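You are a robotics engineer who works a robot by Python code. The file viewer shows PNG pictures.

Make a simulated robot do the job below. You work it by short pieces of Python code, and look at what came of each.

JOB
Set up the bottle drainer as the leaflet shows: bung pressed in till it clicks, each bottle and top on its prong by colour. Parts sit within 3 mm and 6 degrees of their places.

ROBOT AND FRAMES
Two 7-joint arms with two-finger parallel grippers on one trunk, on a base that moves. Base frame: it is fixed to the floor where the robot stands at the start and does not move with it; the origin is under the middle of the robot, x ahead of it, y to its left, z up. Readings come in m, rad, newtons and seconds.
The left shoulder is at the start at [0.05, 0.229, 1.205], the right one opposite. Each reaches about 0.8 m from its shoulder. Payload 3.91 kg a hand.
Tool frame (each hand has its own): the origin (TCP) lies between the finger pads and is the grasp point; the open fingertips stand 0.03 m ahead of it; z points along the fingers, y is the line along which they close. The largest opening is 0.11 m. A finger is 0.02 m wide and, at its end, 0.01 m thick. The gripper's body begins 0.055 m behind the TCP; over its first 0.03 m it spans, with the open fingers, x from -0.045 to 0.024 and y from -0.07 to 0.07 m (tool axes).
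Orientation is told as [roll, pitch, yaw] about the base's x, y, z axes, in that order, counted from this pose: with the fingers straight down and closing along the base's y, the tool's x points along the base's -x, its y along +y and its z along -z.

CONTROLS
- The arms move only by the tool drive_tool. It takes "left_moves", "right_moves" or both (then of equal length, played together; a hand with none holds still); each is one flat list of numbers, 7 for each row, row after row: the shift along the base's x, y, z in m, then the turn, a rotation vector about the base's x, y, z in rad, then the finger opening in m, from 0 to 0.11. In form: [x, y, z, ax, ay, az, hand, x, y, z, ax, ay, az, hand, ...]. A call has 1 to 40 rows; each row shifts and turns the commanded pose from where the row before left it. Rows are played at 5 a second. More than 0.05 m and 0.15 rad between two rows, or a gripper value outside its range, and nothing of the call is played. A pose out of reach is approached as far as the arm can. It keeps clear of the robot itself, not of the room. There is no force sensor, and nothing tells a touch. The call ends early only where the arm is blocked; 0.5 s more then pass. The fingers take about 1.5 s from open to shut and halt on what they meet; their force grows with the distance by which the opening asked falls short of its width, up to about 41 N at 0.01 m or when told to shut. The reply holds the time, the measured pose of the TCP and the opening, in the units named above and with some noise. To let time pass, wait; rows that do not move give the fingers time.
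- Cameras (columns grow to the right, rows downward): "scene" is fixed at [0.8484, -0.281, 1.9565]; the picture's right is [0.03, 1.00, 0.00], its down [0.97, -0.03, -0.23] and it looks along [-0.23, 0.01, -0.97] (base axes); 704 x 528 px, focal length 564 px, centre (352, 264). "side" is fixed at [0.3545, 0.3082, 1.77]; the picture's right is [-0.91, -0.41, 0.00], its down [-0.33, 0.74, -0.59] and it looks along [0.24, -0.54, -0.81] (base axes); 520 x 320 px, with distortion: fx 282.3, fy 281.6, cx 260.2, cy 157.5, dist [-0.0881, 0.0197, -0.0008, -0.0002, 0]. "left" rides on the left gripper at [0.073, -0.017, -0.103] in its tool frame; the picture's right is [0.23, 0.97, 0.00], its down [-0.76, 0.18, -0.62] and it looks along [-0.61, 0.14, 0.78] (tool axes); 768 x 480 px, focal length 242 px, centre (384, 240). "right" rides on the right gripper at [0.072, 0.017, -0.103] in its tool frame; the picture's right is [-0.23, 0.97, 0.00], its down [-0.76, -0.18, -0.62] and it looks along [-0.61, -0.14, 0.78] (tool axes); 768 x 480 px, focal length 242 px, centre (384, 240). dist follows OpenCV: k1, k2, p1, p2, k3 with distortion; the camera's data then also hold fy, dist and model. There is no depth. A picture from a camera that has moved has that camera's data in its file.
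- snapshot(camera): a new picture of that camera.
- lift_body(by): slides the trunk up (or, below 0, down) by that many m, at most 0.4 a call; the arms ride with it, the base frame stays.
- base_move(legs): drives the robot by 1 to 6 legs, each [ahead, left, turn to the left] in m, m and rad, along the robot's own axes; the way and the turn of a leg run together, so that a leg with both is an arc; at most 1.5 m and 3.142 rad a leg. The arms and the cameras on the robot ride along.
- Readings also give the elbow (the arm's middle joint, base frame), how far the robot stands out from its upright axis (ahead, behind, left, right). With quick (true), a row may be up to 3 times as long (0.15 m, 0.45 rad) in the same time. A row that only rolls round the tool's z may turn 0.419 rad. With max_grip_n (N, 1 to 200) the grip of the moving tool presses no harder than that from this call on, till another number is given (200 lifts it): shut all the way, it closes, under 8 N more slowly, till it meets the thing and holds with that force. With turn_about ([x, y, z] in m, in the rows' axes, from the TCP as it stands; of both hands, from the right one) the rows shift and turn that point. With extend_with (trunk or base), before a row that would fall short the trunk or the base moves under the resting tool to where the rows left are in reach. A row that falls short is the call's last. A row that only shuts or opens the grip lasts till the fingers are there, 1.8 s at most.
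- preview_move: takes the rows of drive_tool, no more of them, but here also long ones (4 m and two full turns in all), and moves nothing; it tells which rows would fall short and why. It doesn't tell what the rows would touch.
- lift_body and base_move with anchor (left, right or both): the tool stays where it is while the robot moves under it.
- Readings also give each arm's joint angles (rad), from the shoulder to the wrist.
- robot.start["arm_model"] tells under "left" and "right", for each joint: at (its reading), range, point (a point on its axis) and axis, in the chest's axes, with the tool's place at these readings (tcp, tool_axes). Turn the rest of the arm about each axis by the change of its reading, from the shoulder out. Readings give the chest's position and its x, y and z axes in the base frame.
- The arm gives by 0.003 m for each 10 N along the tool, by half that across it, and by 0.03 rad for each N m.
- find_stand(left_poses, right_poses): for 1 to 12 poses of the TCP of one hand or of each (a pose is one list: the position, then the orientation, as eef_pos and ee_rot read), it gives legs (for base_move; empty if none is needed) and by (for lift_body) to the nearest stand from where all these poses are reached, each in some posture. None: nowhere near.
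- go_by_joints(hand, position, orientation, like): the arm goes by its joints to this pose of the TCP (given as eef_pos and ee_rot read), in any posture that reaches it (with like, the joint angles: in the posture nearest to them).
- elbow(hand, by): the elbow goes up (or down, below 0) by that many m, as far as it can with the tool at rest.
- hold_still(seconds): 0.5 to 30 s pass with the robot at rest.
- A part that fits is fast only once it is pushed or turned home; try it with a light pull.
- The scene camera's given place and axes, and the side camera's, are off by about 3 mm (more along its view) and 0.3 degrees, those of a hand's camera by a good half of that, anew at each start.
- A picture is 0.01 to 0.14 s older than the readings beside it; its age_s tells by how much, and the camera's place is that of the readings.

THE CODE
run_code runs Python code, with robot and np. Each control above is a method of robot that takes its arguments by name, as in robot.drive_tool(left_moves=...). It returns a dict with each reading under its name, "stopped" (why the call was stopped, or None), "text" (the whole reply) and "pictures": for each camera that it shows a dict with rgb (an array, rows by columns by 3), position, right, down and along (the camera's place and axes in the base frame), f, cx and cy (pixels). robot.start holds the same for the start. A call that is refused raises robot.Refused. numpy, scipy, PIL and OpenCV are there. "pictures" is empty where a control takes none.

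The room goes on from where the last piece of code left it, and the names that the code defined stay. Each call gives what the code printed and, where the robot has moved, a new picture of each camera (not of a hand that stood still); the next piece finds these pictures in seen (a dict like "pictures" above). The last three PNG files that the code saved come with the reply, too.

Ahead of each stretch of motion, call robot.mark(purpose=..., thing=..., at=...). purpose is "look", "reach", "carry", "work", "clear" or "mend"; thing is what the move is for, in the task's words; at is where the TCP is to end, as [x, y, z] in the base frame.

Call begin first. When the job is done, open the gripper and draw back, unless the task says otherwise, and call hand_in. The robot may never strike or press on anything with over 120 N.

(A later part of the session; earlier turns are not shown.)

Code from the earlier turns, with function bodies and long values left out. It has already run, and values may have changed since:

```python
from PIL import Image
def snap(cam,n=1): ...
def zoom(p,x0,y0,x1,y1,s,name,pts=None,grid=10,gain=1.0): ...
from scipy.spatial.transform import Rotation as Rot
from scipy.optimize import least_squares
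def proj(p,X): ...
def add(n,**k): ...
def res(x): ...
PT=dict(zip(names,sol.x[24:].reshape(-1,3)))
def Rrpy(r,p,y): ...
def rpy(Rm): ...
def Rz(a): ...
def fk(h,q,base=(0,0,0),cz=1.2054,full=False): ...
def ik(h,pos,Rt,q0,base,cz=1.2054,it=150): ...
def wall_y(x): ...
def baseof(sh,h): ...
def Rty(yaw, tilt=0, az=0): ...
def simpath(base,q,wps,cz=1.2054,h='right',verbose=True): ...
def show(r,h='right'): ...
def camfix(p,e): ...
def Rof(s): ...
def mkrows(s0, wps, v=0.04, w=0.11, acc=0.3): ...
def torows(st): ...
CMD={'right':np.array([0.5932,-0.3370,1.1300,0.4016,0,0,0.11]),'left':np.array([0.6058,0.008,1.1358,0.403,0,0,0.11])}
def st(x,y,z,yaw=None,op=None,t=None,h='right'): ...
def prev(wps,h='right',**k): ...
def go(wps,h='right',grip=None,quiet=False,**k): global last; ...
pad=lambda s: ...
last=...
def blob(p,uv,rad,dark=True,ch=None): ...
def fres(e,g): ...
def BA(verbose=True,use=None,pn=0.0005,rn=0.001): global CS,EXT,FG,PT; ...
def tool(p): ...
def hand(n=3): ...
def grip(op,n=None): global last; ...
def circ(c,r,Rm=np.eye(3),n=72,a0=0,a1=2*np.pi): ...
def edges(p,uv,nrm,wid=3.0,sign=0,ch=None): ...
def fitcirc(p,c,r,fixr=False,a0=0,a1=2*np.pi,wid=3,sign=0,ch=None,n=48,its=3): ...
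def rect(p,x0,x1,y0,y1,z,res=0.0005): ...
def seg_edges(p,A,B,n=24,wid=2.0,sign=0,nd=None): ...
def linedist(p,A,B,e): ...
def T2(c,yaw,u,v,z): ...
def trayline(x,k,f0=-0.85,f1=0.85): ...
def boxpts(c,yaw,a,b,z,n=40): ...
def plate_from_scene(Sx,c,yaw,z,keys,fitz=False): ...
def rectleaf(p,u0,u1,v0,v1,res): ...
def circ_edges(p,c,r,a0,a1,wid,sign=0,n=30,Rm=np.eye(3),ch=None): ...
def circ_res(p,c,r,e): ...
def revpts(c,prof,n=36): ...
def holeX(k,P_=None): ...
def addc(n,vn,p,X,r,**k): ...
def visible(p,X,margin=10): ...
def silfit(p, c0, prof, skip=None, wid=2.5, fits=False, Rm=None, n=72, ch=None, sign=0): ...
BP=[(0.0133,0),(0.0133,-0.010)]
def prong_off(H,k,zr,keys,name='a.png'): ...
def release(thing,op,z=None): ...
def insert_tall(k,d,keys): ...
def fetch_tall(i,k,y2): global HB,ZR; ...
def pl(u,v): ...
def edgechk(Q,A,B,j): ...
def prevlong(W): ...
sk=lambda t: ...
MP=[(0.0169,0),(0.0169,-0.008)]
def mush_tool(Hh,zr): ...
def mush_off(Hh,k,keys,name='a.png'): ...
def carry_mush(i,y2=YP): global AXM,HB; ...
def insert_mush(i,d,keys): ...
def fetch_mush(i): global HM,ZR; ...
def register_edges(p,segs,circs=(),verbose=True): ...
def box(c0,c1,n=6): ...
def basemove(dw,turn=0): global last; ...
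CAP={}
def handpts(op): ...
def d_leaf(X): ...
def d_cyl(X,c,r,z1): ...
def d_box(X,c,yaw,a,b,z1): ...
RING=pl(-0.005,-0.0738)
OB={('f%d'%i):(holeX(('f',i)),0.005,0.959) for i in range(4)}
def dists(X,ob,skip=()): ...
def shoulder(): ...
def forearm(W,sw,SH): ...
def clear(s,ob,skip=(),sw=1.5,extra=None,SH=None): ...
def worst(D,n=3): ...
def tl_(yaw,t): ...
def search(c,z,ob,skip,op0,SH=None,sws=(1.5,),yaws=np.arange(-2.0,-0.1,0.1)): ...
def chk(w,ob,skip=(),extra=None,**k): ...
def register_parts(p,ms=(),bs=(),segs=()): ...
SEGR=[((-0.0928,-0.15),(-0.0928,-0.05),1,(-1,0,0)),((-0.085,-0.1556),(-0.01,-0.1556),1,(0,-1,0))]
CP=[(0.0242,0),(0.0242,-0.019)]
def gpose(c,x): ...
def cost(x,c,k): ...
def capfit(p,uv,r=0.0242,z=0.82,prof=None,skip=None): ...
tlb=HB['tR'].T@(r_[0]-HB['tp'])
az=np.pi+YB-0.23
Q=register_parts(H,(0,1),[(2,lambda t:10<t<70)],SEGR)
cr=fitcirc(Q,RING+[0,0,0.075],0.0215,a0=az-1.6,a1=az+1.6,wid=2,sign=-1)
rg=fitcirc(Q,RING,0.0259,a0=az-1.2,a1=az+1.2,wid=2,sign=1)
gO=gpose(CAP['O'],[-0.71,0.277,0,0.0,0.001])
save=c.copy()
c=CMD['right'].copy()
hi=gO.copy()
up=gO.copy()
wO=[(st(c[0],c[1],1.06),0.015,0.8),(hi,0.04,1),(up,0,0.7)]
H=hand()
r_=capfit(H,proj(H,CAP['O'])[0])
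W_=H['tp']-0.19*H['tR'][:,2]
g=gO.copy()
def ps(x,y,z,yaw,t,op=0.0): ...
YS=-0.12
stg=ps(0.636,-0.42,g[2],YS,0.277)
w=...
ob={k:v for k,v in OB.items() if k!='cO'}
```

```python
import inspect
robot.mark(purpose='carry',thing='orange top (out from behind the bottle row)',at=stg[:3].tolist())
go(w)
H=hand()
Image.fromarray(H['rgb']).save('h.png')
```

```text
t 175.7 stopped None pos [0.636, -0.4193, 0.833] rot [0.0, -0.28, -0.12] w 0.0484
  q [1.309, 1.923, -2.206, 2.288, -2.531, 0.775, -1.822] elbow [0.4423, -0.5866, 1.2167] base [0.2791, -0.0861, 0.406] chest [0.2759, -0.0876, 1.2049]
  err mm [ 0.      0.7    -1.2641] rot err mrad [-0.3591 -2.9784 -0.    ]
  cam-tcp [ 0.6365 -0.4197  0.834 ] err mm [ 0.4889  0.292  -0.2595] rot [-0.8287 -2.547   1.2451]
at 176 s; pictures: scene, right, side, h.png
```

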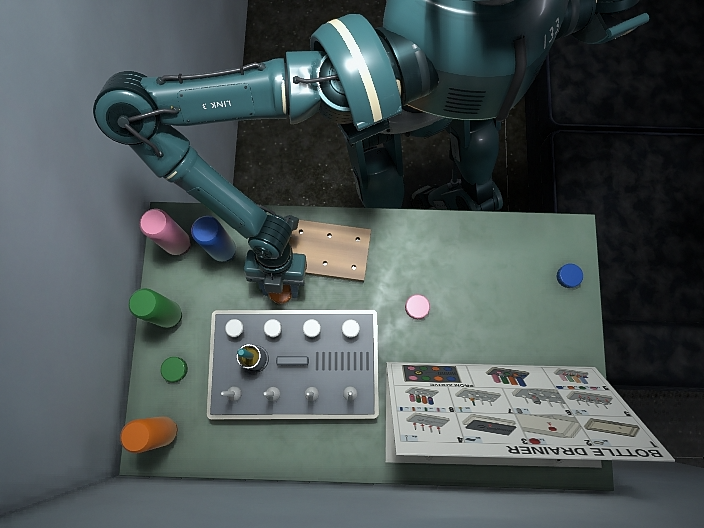

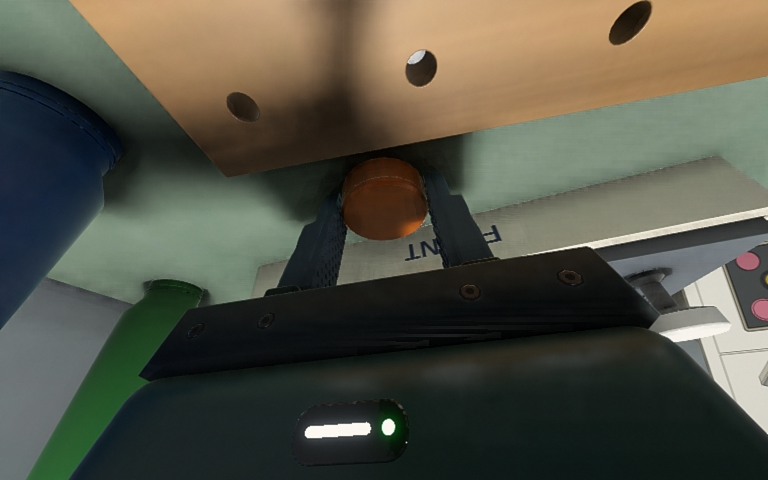

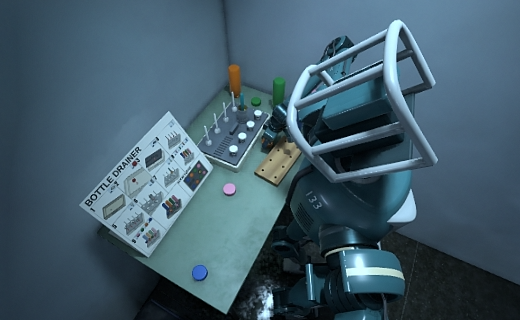

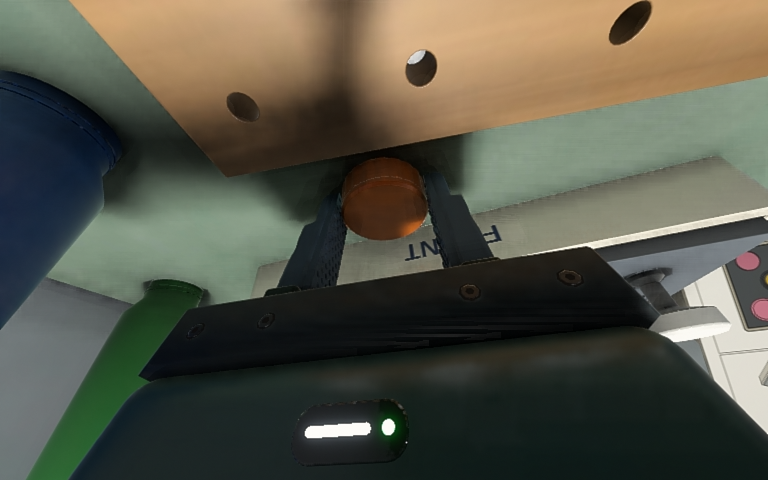

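```python
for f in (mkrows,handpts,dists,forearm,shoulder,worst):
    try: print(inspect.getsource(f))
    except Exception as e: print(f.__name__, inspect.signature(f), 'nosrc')
print(CP)
c,dr,m_,e=capfit(H,(385,210)); print(c,dr,m_)
zoom(H,320,140,450,260,6,'a.png',pts=e)
S=camfix(snap('scene',6),EXT['S'])
zoom(S,110,190,390,470,4,'b.png',grid=20)
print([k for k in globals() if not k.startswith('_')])
```

```text
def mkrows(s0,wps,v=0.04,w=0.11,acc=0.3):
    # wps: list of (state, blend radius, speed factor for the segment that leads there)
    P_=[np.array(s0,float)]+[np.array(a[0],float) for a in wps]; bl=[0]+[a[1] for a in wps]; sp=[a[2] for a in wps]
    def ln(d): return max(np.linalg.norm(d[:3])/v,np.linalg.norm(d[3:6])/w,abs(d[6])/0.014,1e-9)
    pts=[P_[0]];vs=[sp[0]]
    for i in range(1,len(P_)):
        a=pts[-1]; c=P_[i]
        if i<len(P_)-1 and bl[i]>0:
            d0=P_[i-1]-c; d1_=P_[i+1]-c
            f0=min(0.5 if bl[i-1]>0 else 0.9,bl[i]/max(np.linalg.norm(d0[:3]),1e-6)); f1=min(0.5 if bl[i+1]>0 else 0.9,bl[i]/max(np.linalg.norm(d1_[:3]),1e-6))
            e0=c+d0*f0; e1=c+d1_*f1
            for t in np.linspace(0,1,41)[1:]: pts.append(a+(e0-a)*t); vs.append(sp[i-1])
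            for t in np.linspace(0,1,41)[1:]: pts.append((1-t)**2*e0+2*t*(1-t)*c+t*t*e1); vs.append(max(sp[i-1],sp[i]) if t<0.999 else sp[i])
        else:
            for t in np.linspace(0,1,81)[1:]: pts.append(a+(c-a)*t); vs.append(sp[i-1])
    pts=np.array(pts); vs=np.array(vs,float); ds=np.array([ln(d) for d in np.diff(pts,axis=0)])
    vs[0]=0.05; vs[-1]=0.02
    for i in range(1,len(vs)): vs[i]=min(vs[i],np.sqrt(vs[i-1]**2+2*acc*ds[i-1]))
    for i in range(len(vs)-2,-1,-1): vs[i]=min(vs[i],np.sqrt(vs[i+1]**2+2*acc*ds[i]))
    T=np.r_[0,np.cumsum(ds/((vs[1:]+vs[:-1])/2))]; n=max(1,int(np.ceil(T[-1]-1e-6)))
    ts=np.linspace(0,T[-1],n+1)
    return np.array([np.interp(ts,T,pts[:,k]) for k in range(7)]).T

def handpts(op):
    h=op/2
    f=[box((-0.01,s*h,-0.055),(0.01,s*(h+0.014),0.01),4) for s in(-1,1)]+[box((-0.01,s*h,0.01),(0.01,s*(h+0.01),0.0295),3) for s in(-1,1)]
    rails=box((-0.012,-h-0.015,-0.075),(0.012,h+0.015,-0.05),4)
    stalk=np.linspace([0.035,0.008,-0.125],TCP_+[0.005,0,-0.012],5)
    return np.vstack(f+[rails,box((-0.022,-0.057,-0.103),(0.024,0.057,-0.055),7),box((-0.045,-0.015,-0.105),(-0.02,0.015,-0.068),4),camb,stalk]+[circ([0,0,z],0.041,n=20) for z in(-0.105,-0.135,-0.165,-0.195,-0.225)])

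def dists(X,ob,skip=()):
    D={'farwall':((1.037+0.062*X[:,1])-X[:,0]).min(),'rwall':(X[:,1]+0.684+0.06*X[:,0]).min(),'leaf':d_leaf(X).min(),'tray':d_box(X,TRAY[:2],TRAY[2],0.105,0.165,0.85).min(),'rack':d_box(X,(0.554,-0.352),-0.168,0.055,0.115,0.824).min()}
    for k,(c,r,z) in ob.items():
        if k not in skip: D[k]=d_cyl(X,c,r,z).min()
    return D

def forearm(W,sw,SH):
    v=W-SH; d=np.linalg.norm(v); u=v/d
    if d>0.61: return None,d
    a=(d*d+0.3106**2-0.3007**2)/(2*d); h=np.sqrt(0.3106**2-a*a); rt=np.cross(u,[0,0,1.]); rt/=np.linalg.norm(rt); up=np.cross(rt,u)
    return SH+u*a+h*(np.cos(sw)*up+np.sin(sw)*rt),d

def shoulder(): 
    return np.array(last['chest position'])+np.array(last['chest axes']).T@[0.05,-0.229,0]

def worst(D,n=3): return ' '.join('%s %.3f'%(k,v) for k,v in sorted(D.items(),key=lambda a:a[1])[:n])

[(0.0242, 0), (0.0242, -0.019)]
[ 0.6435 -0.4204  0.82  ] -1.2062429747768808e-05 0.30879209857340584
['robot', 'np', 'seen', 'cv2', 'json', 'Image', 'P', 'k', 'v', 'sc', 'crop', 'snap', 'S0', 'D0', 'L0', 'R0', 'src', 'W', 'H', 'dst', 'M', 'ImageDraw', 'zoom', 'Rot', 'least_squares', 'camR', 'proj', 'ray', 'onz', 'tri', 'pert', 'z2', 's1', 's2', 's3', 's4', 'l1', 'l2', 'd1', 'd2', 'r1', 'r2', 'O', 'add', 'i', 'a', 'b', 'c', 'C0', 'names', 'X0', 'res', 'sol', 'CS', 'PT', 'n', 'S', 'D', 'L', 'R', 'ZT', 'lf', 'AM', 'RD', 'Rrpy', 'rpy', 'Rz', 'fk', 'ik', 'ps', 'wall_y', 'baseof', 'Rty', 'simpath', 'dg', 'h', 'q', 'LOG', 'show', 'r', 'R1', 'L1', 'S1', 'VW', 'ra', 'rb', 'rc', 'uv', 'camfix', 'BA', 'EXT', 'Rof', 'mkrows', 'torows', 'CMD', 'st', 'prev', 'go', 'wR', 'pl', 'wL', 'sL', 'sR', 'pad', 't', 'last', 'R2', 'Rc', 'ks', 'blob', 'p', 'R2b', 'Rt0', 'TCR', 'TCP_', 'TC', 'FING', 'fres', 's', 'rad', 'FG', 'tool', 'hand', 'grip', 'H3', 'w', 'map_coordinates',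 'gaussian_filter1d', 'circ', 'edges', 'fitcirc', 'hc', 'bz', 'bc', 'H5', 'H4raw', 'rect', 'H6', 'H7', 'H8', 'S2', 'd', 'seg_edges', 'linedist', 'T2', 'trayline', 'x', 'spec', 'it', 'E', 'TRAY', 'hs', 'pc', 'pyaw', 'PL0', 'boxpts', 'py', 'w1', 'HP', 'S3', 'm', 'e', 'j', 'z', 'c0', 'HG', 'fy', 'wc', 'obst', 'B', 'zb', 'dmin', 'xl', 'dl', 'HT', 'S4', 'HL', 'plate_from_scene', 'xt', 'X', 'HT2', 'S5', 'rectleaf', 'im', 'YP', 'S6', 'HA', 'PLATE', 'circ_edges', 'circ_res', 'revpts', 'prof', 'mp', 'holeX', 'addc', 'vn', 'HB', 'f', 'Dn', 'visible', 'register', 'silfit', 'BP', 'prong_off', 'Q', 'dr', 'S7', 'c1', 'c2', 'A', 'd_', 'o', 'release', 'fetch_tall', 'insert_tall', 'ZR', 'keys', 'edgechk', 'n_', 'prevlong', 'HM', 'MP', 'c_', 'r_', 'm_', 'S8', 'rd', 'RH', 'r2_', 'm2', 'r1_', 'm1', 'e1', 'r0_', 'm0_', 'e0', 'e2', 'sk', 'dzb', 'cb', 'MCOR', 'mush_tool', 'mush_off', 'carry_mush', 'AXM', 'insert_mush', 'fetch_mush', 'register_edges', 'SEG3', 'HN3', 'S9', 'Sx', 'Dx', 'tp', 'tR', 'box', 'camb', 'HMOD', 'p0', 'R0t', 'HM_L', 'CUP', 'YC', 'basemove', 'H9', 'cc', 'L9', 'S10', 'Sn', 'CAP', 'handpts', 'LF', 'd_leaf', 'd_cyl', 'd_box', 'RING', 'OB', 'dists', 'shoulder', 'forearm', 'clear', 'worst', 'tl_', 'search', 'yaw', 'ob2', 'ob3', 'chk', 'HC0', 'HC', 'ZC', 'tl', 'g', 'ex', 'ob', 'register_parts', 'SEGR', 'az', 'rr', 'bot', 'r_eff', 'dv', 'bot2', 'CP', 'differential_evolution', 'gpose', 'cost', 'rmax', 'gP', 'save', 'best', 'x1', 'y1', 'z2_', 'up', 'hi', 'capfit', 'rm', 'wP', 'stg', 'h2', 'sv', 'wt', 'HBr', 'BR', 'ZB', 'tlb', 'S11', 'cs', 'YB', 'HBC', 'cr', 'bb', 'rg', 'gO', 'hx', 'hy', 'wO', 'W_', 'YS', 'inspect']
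at 176 s; pictures: a.png, b.png
```

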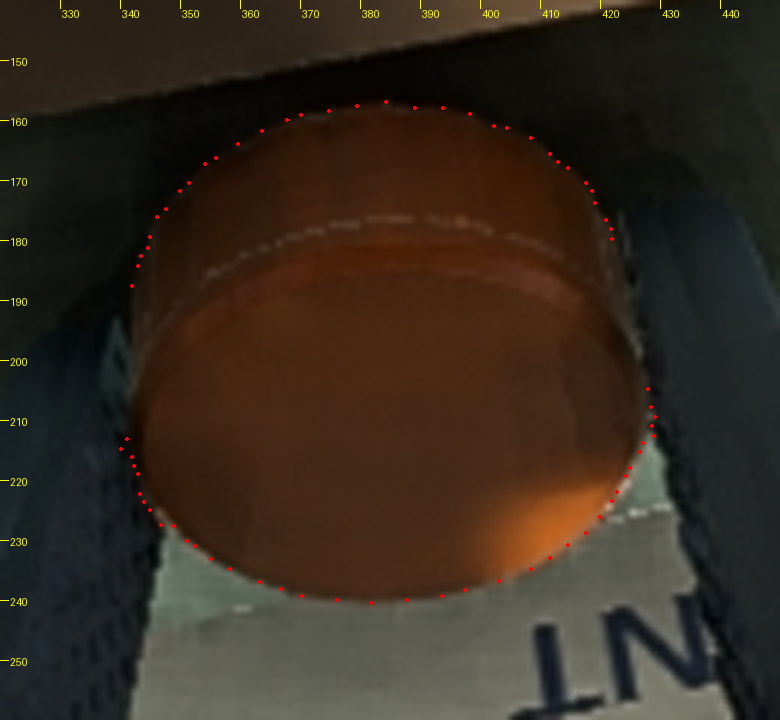

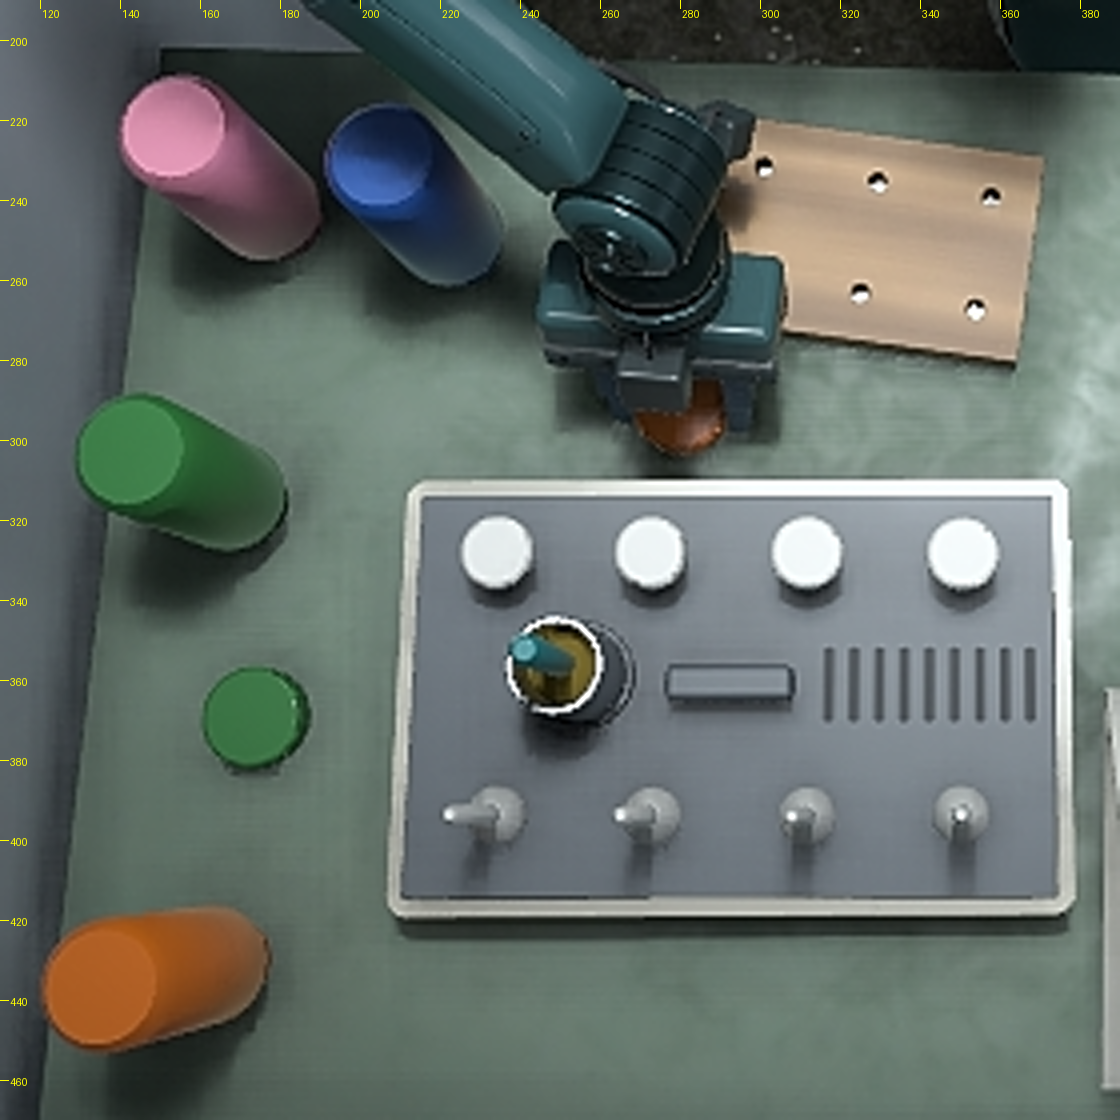

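```python
CAP['O']=np.array([0.6430,-0.4204,0.82]); OB['cO']=(CAP['O'],0.025,0.821)
E_=[]
for k in ('bB','bP','bG','bO'):
    c,r,m_,e=fitcirc(S,np.r_[PT[k][:2],0.970],0.027,wid=2); print(k,PT[k],c,r,m_); E_+=list(e)
zoom(S,110,190,250,470,5,'b.png',grid=20,pts=E_)
zoom(H,0,40,260,400,3,'a.png',grid=20,gain=1.8,pts=np.vstack([proj(H,circ(np.r_[PT[k][:2],z],r,n=40)) for k in('bB','bG') for r,z in((0.02,0.8),(0.028,0.83))]))
b=PT['bB']
w=[(st(0.636,-0.42,0.836,op=0.066),0,1.0),(ps(0.625,-0.425,0.93,-0.15,0.25,0.068),0.03,0.9),(ps(0.60,-0.45,1.035,-0.35,0.1,0.074),0.04,1),(ps(b[0],b[1],1.025,-0.6,0,0.078),0,0.8)]
chk(w,OB,skip=('cO',)); prev(w)
```

```text
bB [ 0.5526 -0.5386  0.9703] [ 0.5542 -0.5374  0.97  ] 0.02718824805231219 0.6430238408109135
bP [ 0.5353 -0.6335  0.97  ] [ 0.5357 -0.6337  0.97  ] 0.023311059429049423 0.25502723260332344
bG [ 0.6849 -0.6455  0.969 ] [ 0.6841 -0.6463  0.97  ] 0.024117837021079152 0.512677575339477
bO [ 0.9119 -0.6468  0.9701] [ 0.9097 -0.6469  0.97  ] 0.024293639816549938 0.6093252186468602
  path 16 rows, dmax 0.296, bB 0.025 rack 0.028 tray 0.029 bP 0.032 n1 0.055
16 rows: every row is in reach
at 176 s; pictures: scene, side, b.png, a.png
```

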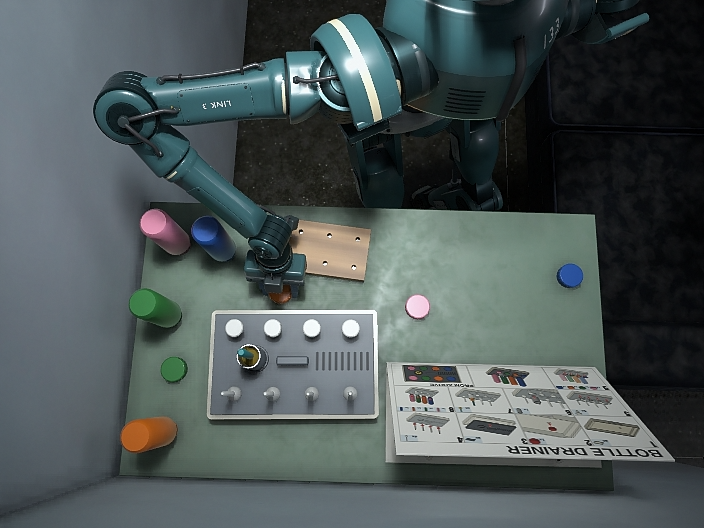

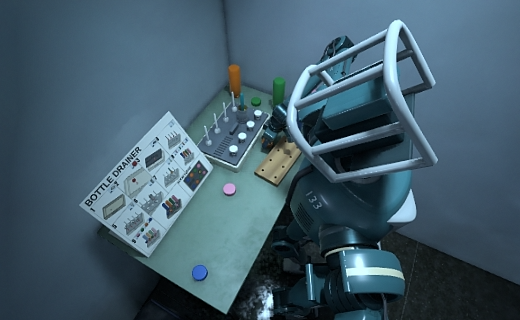

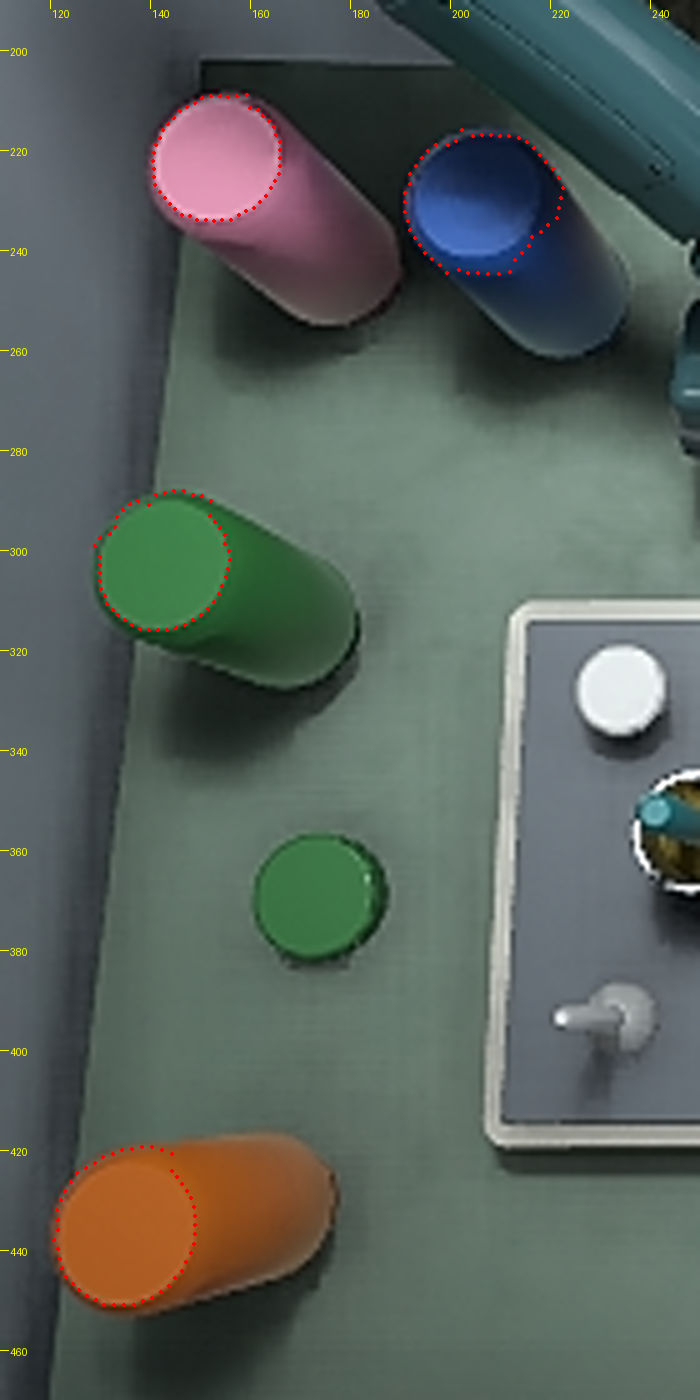

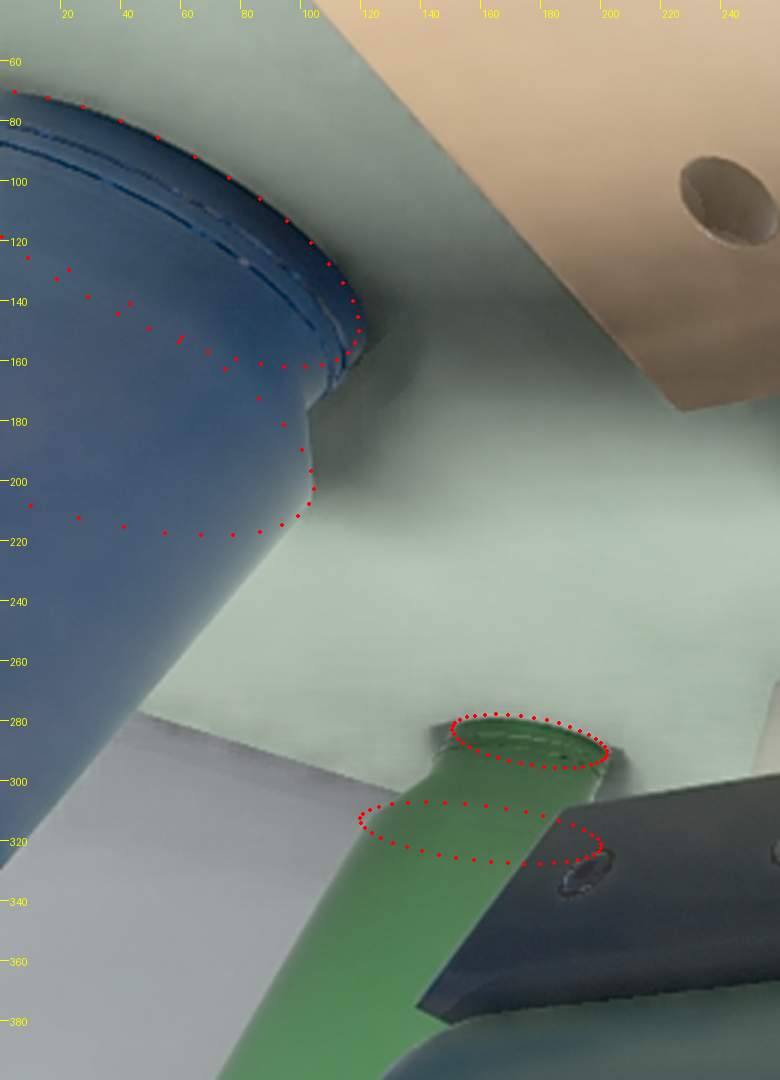

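```python
release('orange top',0.066,z=0.836)
robot.mark(purpose='reach',thing='blue bottle',at=[float(b[0]),float(b[1]),0.955])
go(w[1:])
H=hand()
c,r,m_,e=fitcirc(H,np.r_[b[:2],0.970],0.0233,wid=4); print(c,r,m_)
zoom(H,280,120,500,320,4,'a.png',pts=e,grid=20,gain=1.5)
```

```text
t 181.0 stopped None pos [0.5541, -0.5364, 1.0244] rot [-0.002, -0.002, -0.596] w 0.0781
  q [1.885, 2.559, -1.562, 2.265, -1.663, 1.878, -2.454] elbow [0.2658, -0.543, 1.1256] base [0.2791, -0.0861, 0.406] chest [0.276, -0.0868, 1.2029]
  err mm [ 1.495   2.2006 -0.6   ] rot err mrad [-2.7789 -0.5269  3.998 ]
  cam-tcp [ 0.5541 -0.5377  1.0266] err mm [1.5377 0.8753 1.5762] rot [-3.764  -1.4003  4.9778]
[ 0.5522 -0.54    0.97  ] 0.02326989716179976 0.0965331733664386
at 181 s; pictures: scene, right, side, a.png
```

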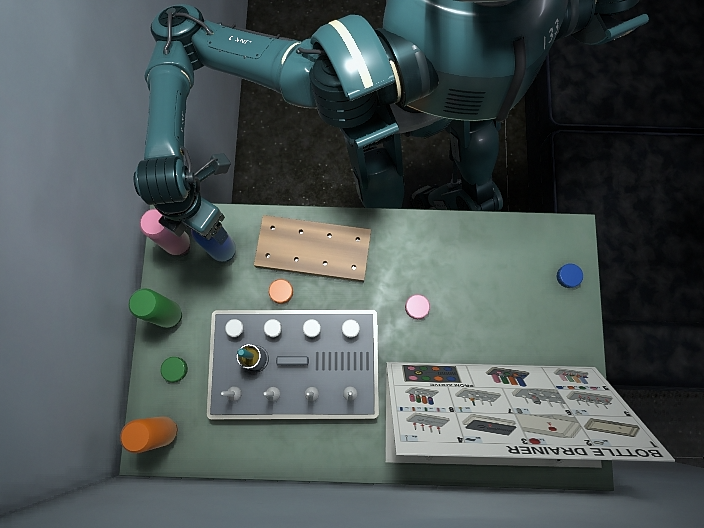

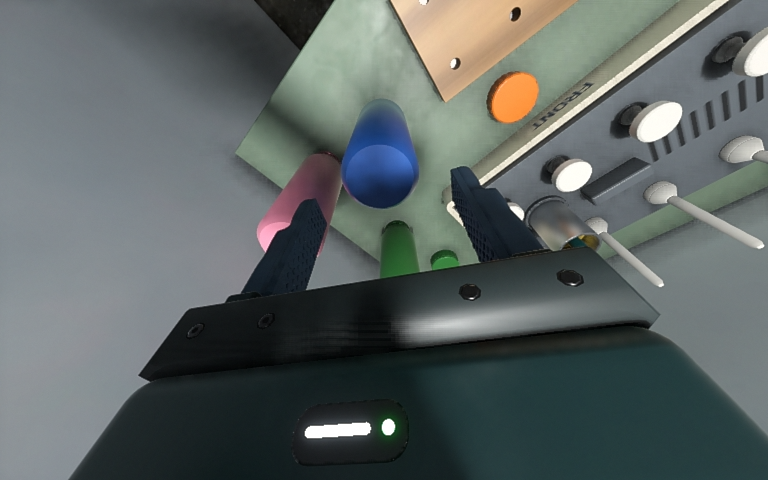

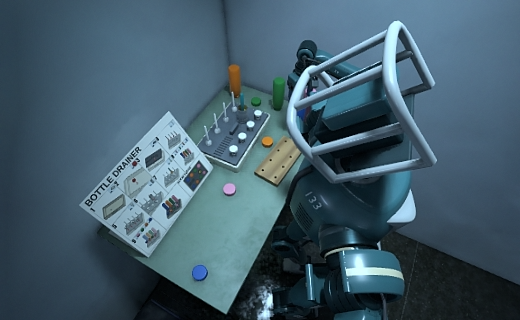

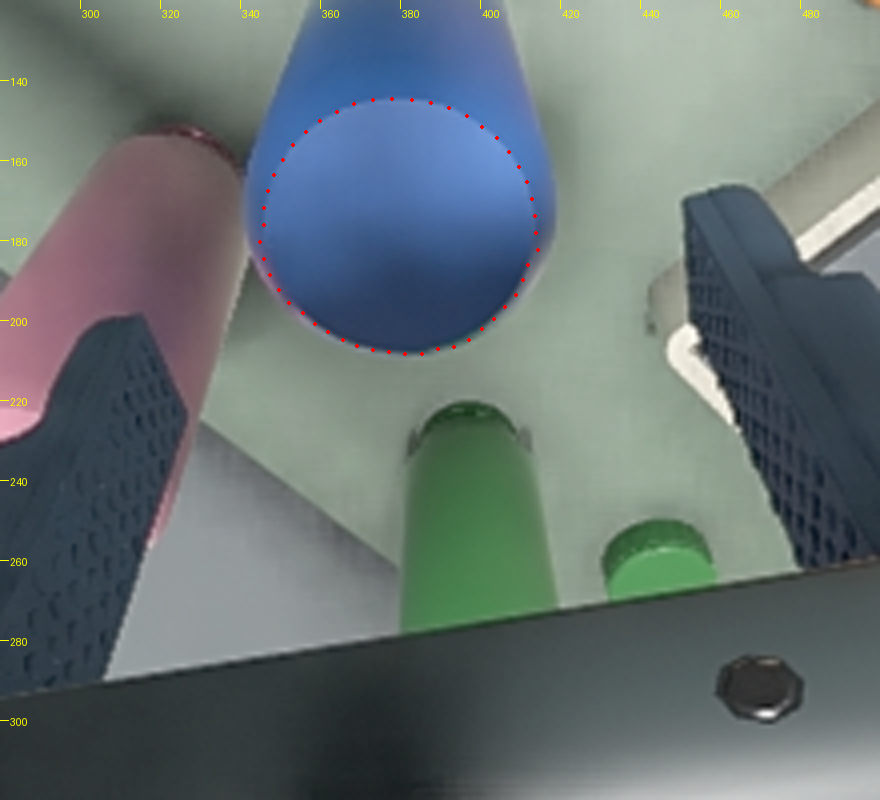

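```python
bB=np.array([0.5523,-0.5397]); ZG=0.944
robot.mark(purpose='reach',thing='blue bottle',at=[float(bB[0]),float(bB[1]),ZG])
go([(st(bB[0]-0.0008,bB[1]-0.0006,0.99),0.01,0.7),(st(bB[0]-0.0008,bB[1]-0.0006,ZG,op=0.068),0,0.6)])
grip(0.0,20)
H=hand()
c,r,m_,e=fitcirc(H,np.r_[bB,0.970],0.0233,wid=5); print(c,r,m_,'tool',H['tR'].T@(c-H['tp']))
zoom(H,250,80,530,320,3,'a.png',pts=e,grid=20,gain=1.5)
```

```text
t 182.7 stopped None pos [0.554, -0.5381, 0.9444] rot [0.0, 0.0, -0.596] w 0.0681
  q [1.328, 2.491, -1.799, 2.231, -1.649, 1.154, -2.41] elbow [0.2806, -0.5555, 1.2543] base [0.2791, -0.0861, 0.406] chest [0.2764, -0.0869, 1.2036]
  err mm [2.5 2.2 0.4] rot err mrad [0. 0. 4.]
t 184.1 stopped None pos [0.5535, -0.5381, 0.9444] rot [0.002, -0.002, -0.595] w 0.0536
  q [1.328, 2.492, -1.799, 2.232, -1.649, 1.154, -2.41] elbow [0.282, -0.5586, 1.256] base [0.2791, -0.0861, 0.406] chest [0.2764, -0.0869, 1.2036]
  cam-tcp [ 0.5535 -0.5383  0.9444] err mm [2.0215 1.9847 0.3521] rot [-1.1362 -3.7899  3.7354]
[ 0.5527 -0.5376  0.97  ] 0.02302625608016886 0.14742396256019544 tool [ 0.001   0.0002 -0.0257]
at 184 s; pictures: scene, right, side, a.png
```

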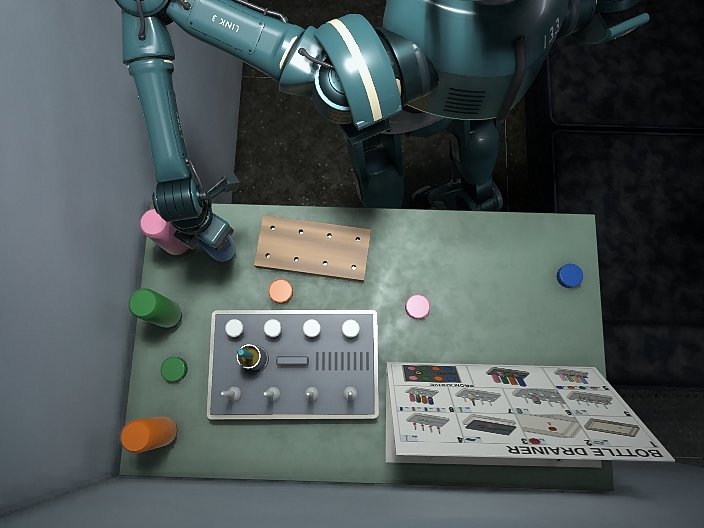

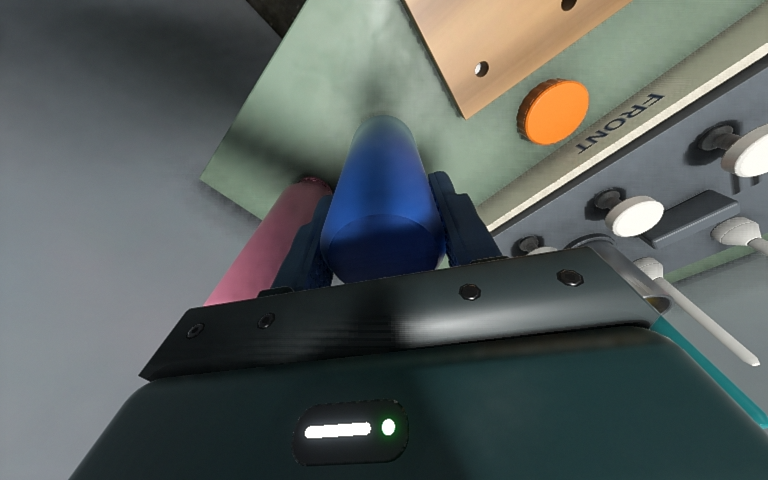

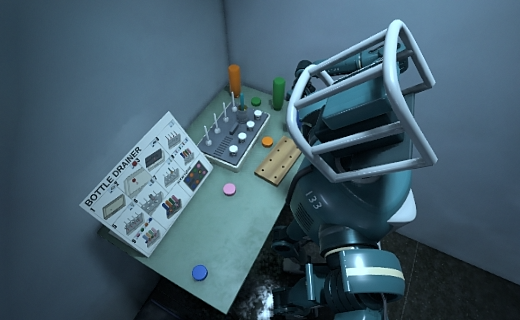

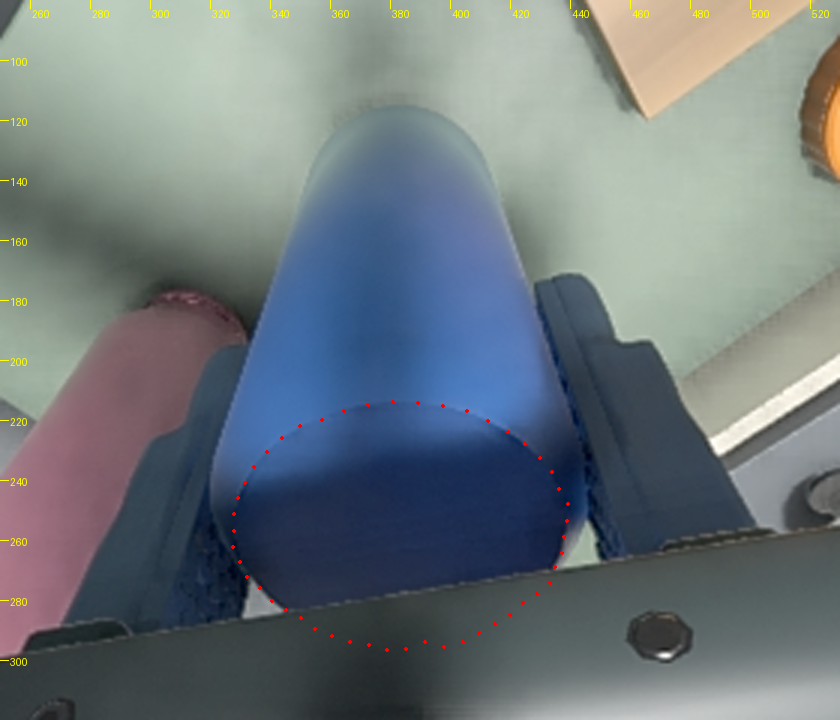

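```python
print(SEGR); print(BP); print(MP)
HB0=H
def botpts(top=0.026):   # tool-frame points of a held upright bottle
    return np.vstack([circ([0,0,z-top],0.028,n=16) for z in np.linspace(0.0,0.14,8)]+[circ([0,0,0.17-top],0.021,n=16),circ([0,0,0.17-top],0.01,n=8)])
F3=holeX(('f',3))
w=[(st(CMD['right'][0],CMD['right'][1],1.0),0.03,0.8),(st(0.69,-0.39,1.11,yaw=-0.4),0.06,1),(st(F3[0],F3[1],1.121,yaw=-0.25),0,0.9)]
chk(w,OB,skip=('bB',),extra=botpts()); prev(w)
```

```text
[((-0.0928, -0.15), (-0.0928, -0.05), 1, (-1, 0, 0)), ((-0.085, -0.1556), (-0.01, -0.1556), 1, (0, -1, 0))]
[(0.0133, 0), (0.0133, -0.01)]
[(0.0169, 0), (0.0169, -0.008)]
  path 16 rows, dmax 0.454, f3 0.017 bP 0.028 f2 0.039 rack 0.044 leaf 0.053
16 rows: every row is in reach
at 184 s; pictures: scene, side
```

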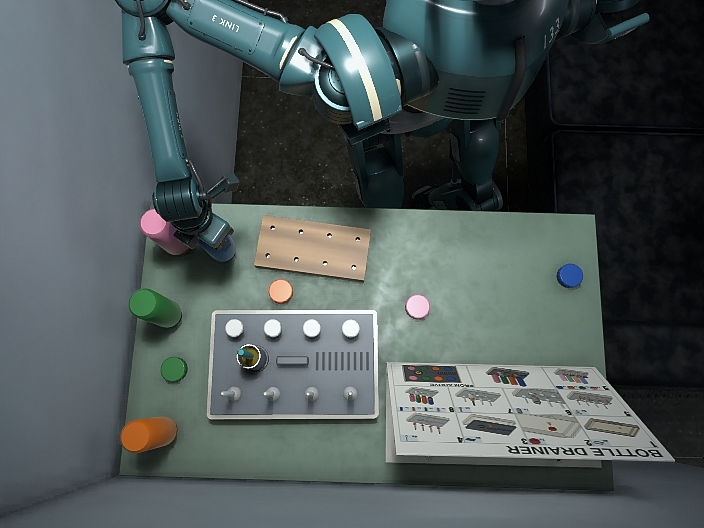

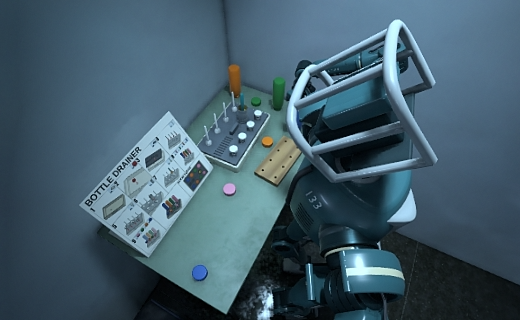

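```python
robot.mark(purpose='carry',thing='blue bottle onto its tall prong',at=[float(F3[0]),float(F3[1]),0.994])
go(w)
H=hand()
S=camfix(snap('scene',6),EXT['S']); D=camfix(snap('side',6),EXT['D'])
Image.fromarray(H['rgb']).resize((1536,960),Image.BICUBIC).save('h.png')
zoom(S,390,350,600,430,6,'a.png',grid=0)
```

```text
t 187.8 stopped None pos [0.8547, -0.2809, 1.1212] rot [0.001, 0.003, -0.245] w 0.0535
  q [1.478, 1.14, -1.105, 1.583, -1.604, 1.955, -2.065] elbow [0.6525, -0.4762, 1.2011] base [0.2791, -0.0861, 0.406] chest [0.2762, -0.087, 1.2031]
  err mm [1.5271 2.5313 0.2   ] rot err mrad [1.7045 2.6636 4.9985]
  cam-tcp [ 0.8548 -0.2822  1.1217] err mm [1.6148 1.1933 0.7472] rot [1.5616 3.0487 4.3473]
at 188 s; pictures: scene, right, side, h.png, a.png
```

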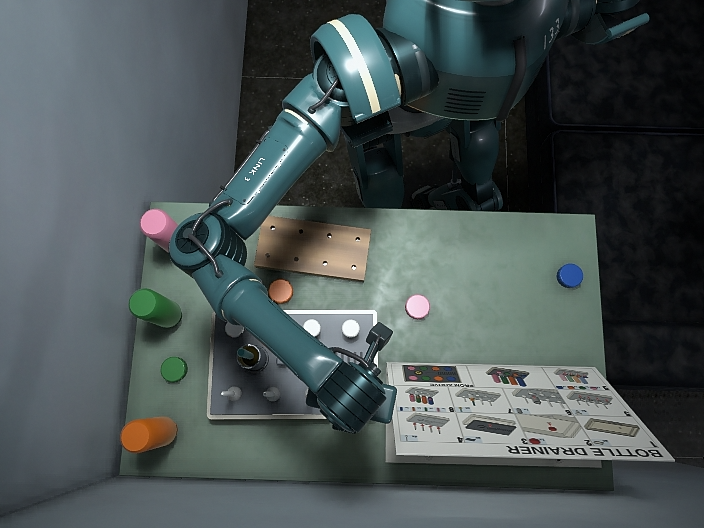

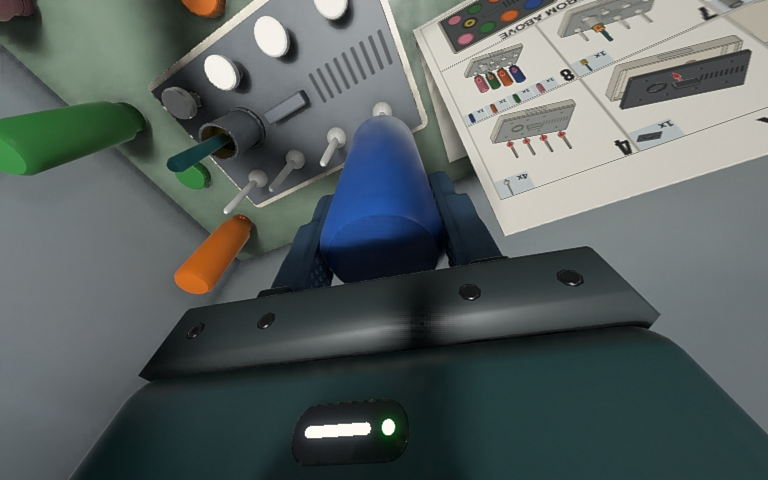

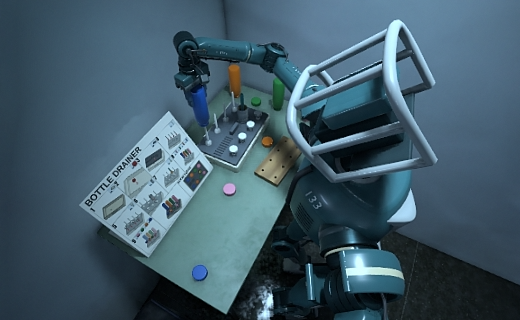

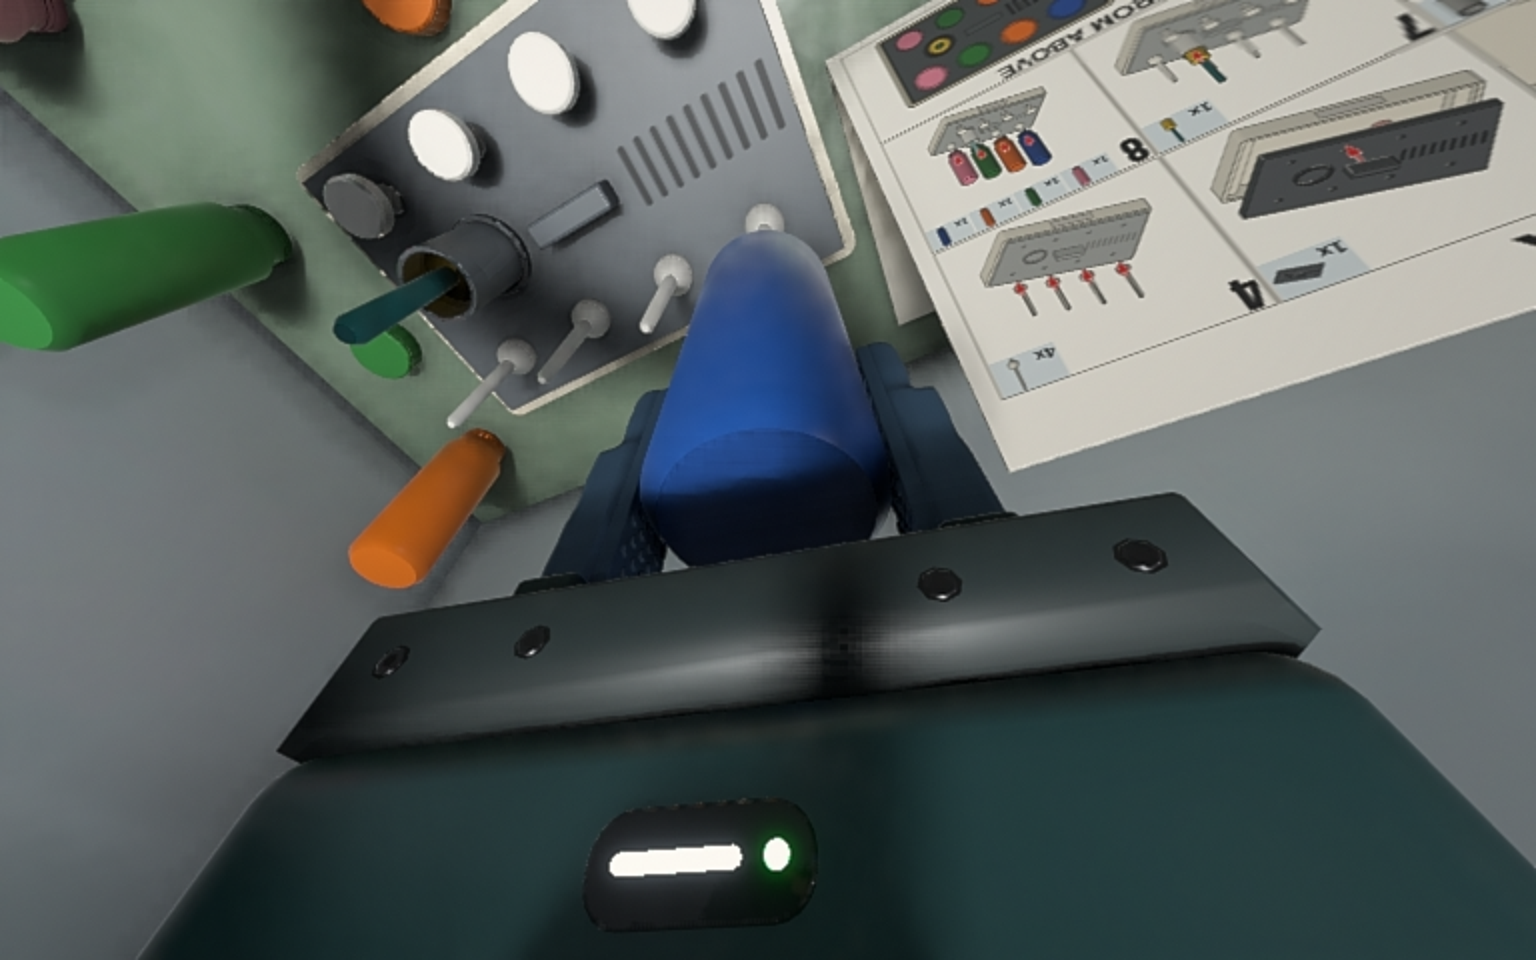

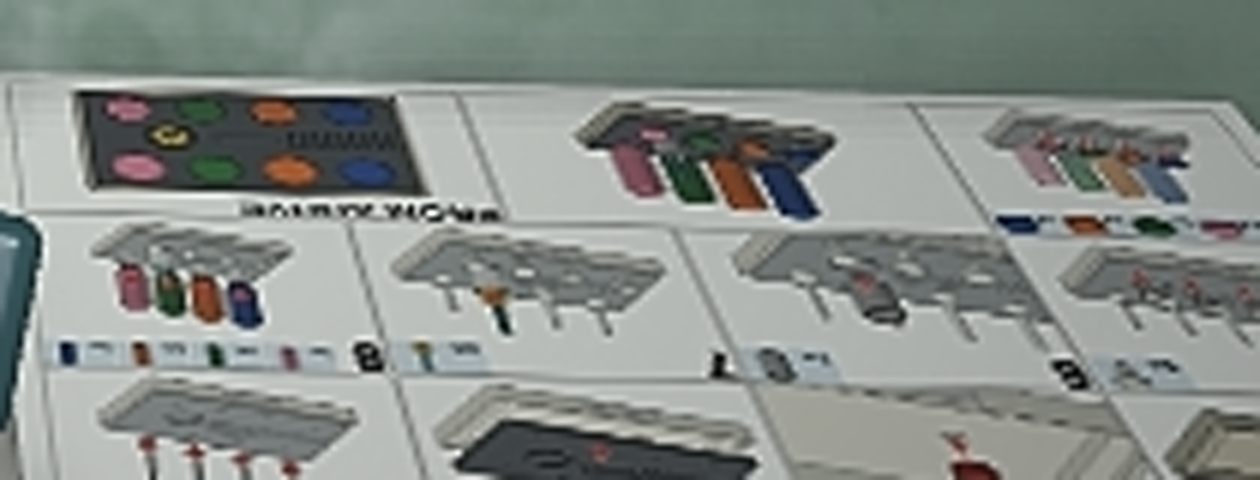

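```python
def bot_tool(H,ref=None,show=None):
    # bottle pose in the tool frame: top circle (r .0232) and silhouette of the wall; returns top centre, axis (tool frame)
    R_,tp=H['tR'],H['tp']; x=np.array([0.001,0,-0.0257,0,0,0.0275,0.140]) if ref is None else ref.copy()
    def frame(x):
        ax=np.array([x[3],x[4],1.]); ax/=np.linalg.norm(ax); e1=np.cross([0,1,0],ax); e1/=np.linalg.norm(e1); return R_@np.c_[e1,np.cross(ax,e1),ax],tp+R_@x[:3]
    return frame
def held(H,Rb=np.eye(3),x0=None,fix=True):
    # Rb: nominal bottle frame in the tool frame (z from the flat end to the neck)
    R_,tp=H['tR'],H['tp']; x=np.array([0.001,0,-0.0257,0,0,0.0275,0.140]) if x0 is None else np.array(x0,float)
    def fr(x): return R_@Rb@Rot.from_rotvec([x[3],x[4],0]).as_matrix(),tp+R_@Rb@x[:3]
    def top(x,n=40): B,c=fr(x); return proj(H,circ(c,0.0232,B,n,-1.7,1.7))
    def sil(x):
        B,c=fr(x); return proj(H,np.vstack([circ(c+B[:,2]*z,x[5],B,180) for z in (0.02,x[6])]))
    xi=x.copy()
    for it in range(3):
        U=top(x); ta=np.gradient(U,axis=0); nr=np.c_[ta[:,1],-ta[:,0]]; nr/=np.linalg.norm(nr,axis=1)[:,None]
        e1,s1=edges(H,U,nr,4 if it==0 else 2)
        B,c=fr(x); cam=B.T@(H['position']-c); a0=np.arctan2(cam[1],cam[0]); da=np.arccos(x[5]/np.hypot(*cam[:2]))
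        def wall(x):
            B,c=fr(x); cam=B.T@(H['position']-c); a0=np.arctan2(cam[1],cam[0]); da=np.arccos(x[5]/np.hypot(*cam[:2]))
            L=[np.array([c+B@[x[5]*np.cos(a0+s*da),x[5]*np.sin(a0+s*da),z] for z in np.linspace(0.065,0.13,12)]) for s in(-1,1)]
            return proj(H,np.vstack(L+[circ(c+B[:,2]*x[6],x[5],B,20,a0-da*0.8,a0+da*0.88)]))
        V=wall(x); ta=np.vstack([np.gradient(V[a:b],axis=0) for a,b in((0,12),(12,24),(24,44))]); n2=np.c_[ta[:,1],-ta[:,0]]; n2/=np.linalg.norm(n2,axis=1)[:,None]
        e2,s2=edges(H,V,n2,3 if it==0 else 1.6)
        def f(y):
            return np.r_[((top(y)-e1)*nr).sum(1),((wall(y)-e2)*n2).sum(1),(y[5]-xi[5])/(1e-5 if fix else 2e-3),(y[6]-xi[6])/(1e-5 if fix else 2e-2),y[3:5]/(1e-1 if fix else 3e-3)]
        s=least_squares(f,x,loss='cauchy',f_scale=0.3,x_scale=0.001); x=s.x
    B,c=fr(x); print('  held',np.round(x*1000,1),'med %.2f'%np.median(np.abs(s.fun)))
    return x,B,c,np.vstack([e1,e2])
x0,B,c,e=held(HB0,fix=False)
Q=register_parts(H,ms=(1,2),bs=((1,lambda a:60<a<170),(2,lambda a:60<a<170),(3,lambda a:20<a<160)))
x1,B,c,e=held(Q,x0=x0); neck=c+B[:,2]*0.17; print('top',c,'neck',neck,'axis',B[:,2],'prong',F3)
zoom(Q,250,70,480,300,4,'a.png',pts=np.vstack([e]+[proj(Q,circ(holeX(('f',i))+[0,0,z],0.0133,n=20)) for i in(1,2,3) for z in (0,0.01)]+[proj(Q,holeX(('f',i))+[0,0,0.11]) for i in(0,1,2)]),grid=20,gain=1.3)
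zoom(D,170,70,250,160,10,'b.png',pts=np.vstack([proj(D,circ(neck,0.02,n=20)),proj(D,F3+[0,0,0.11]),proj(D,F3)]),gain=1.5)
```

```text
held [  0.2  -0.  -24.7   3.6   0.   27.9 141.6] med 0.17
  reg parts 5 [ 0.45  0.14 -3.9   0.45 -0.16  0.58] res [ 0.37  0.34 -0.03  0.22 -0.46 -0.19 -0.28 -0.37  0.37 -0.27] med 0.77 tcp [ 0.8553 -0.282   1.1178]
  held [  0.3  -0.  -24.9   3.4  -0.1  27.9 141.6] med 0.12
top [ 0.8551 -0.282   1.1428] neck [ 0.8544 -0.2823  0.9728] axis [-0.0036 -0.0013 -1.    ] prong [ 0.8532 -0.2834  0.8493]
at 188 s; pictures: a.png, b.png
```

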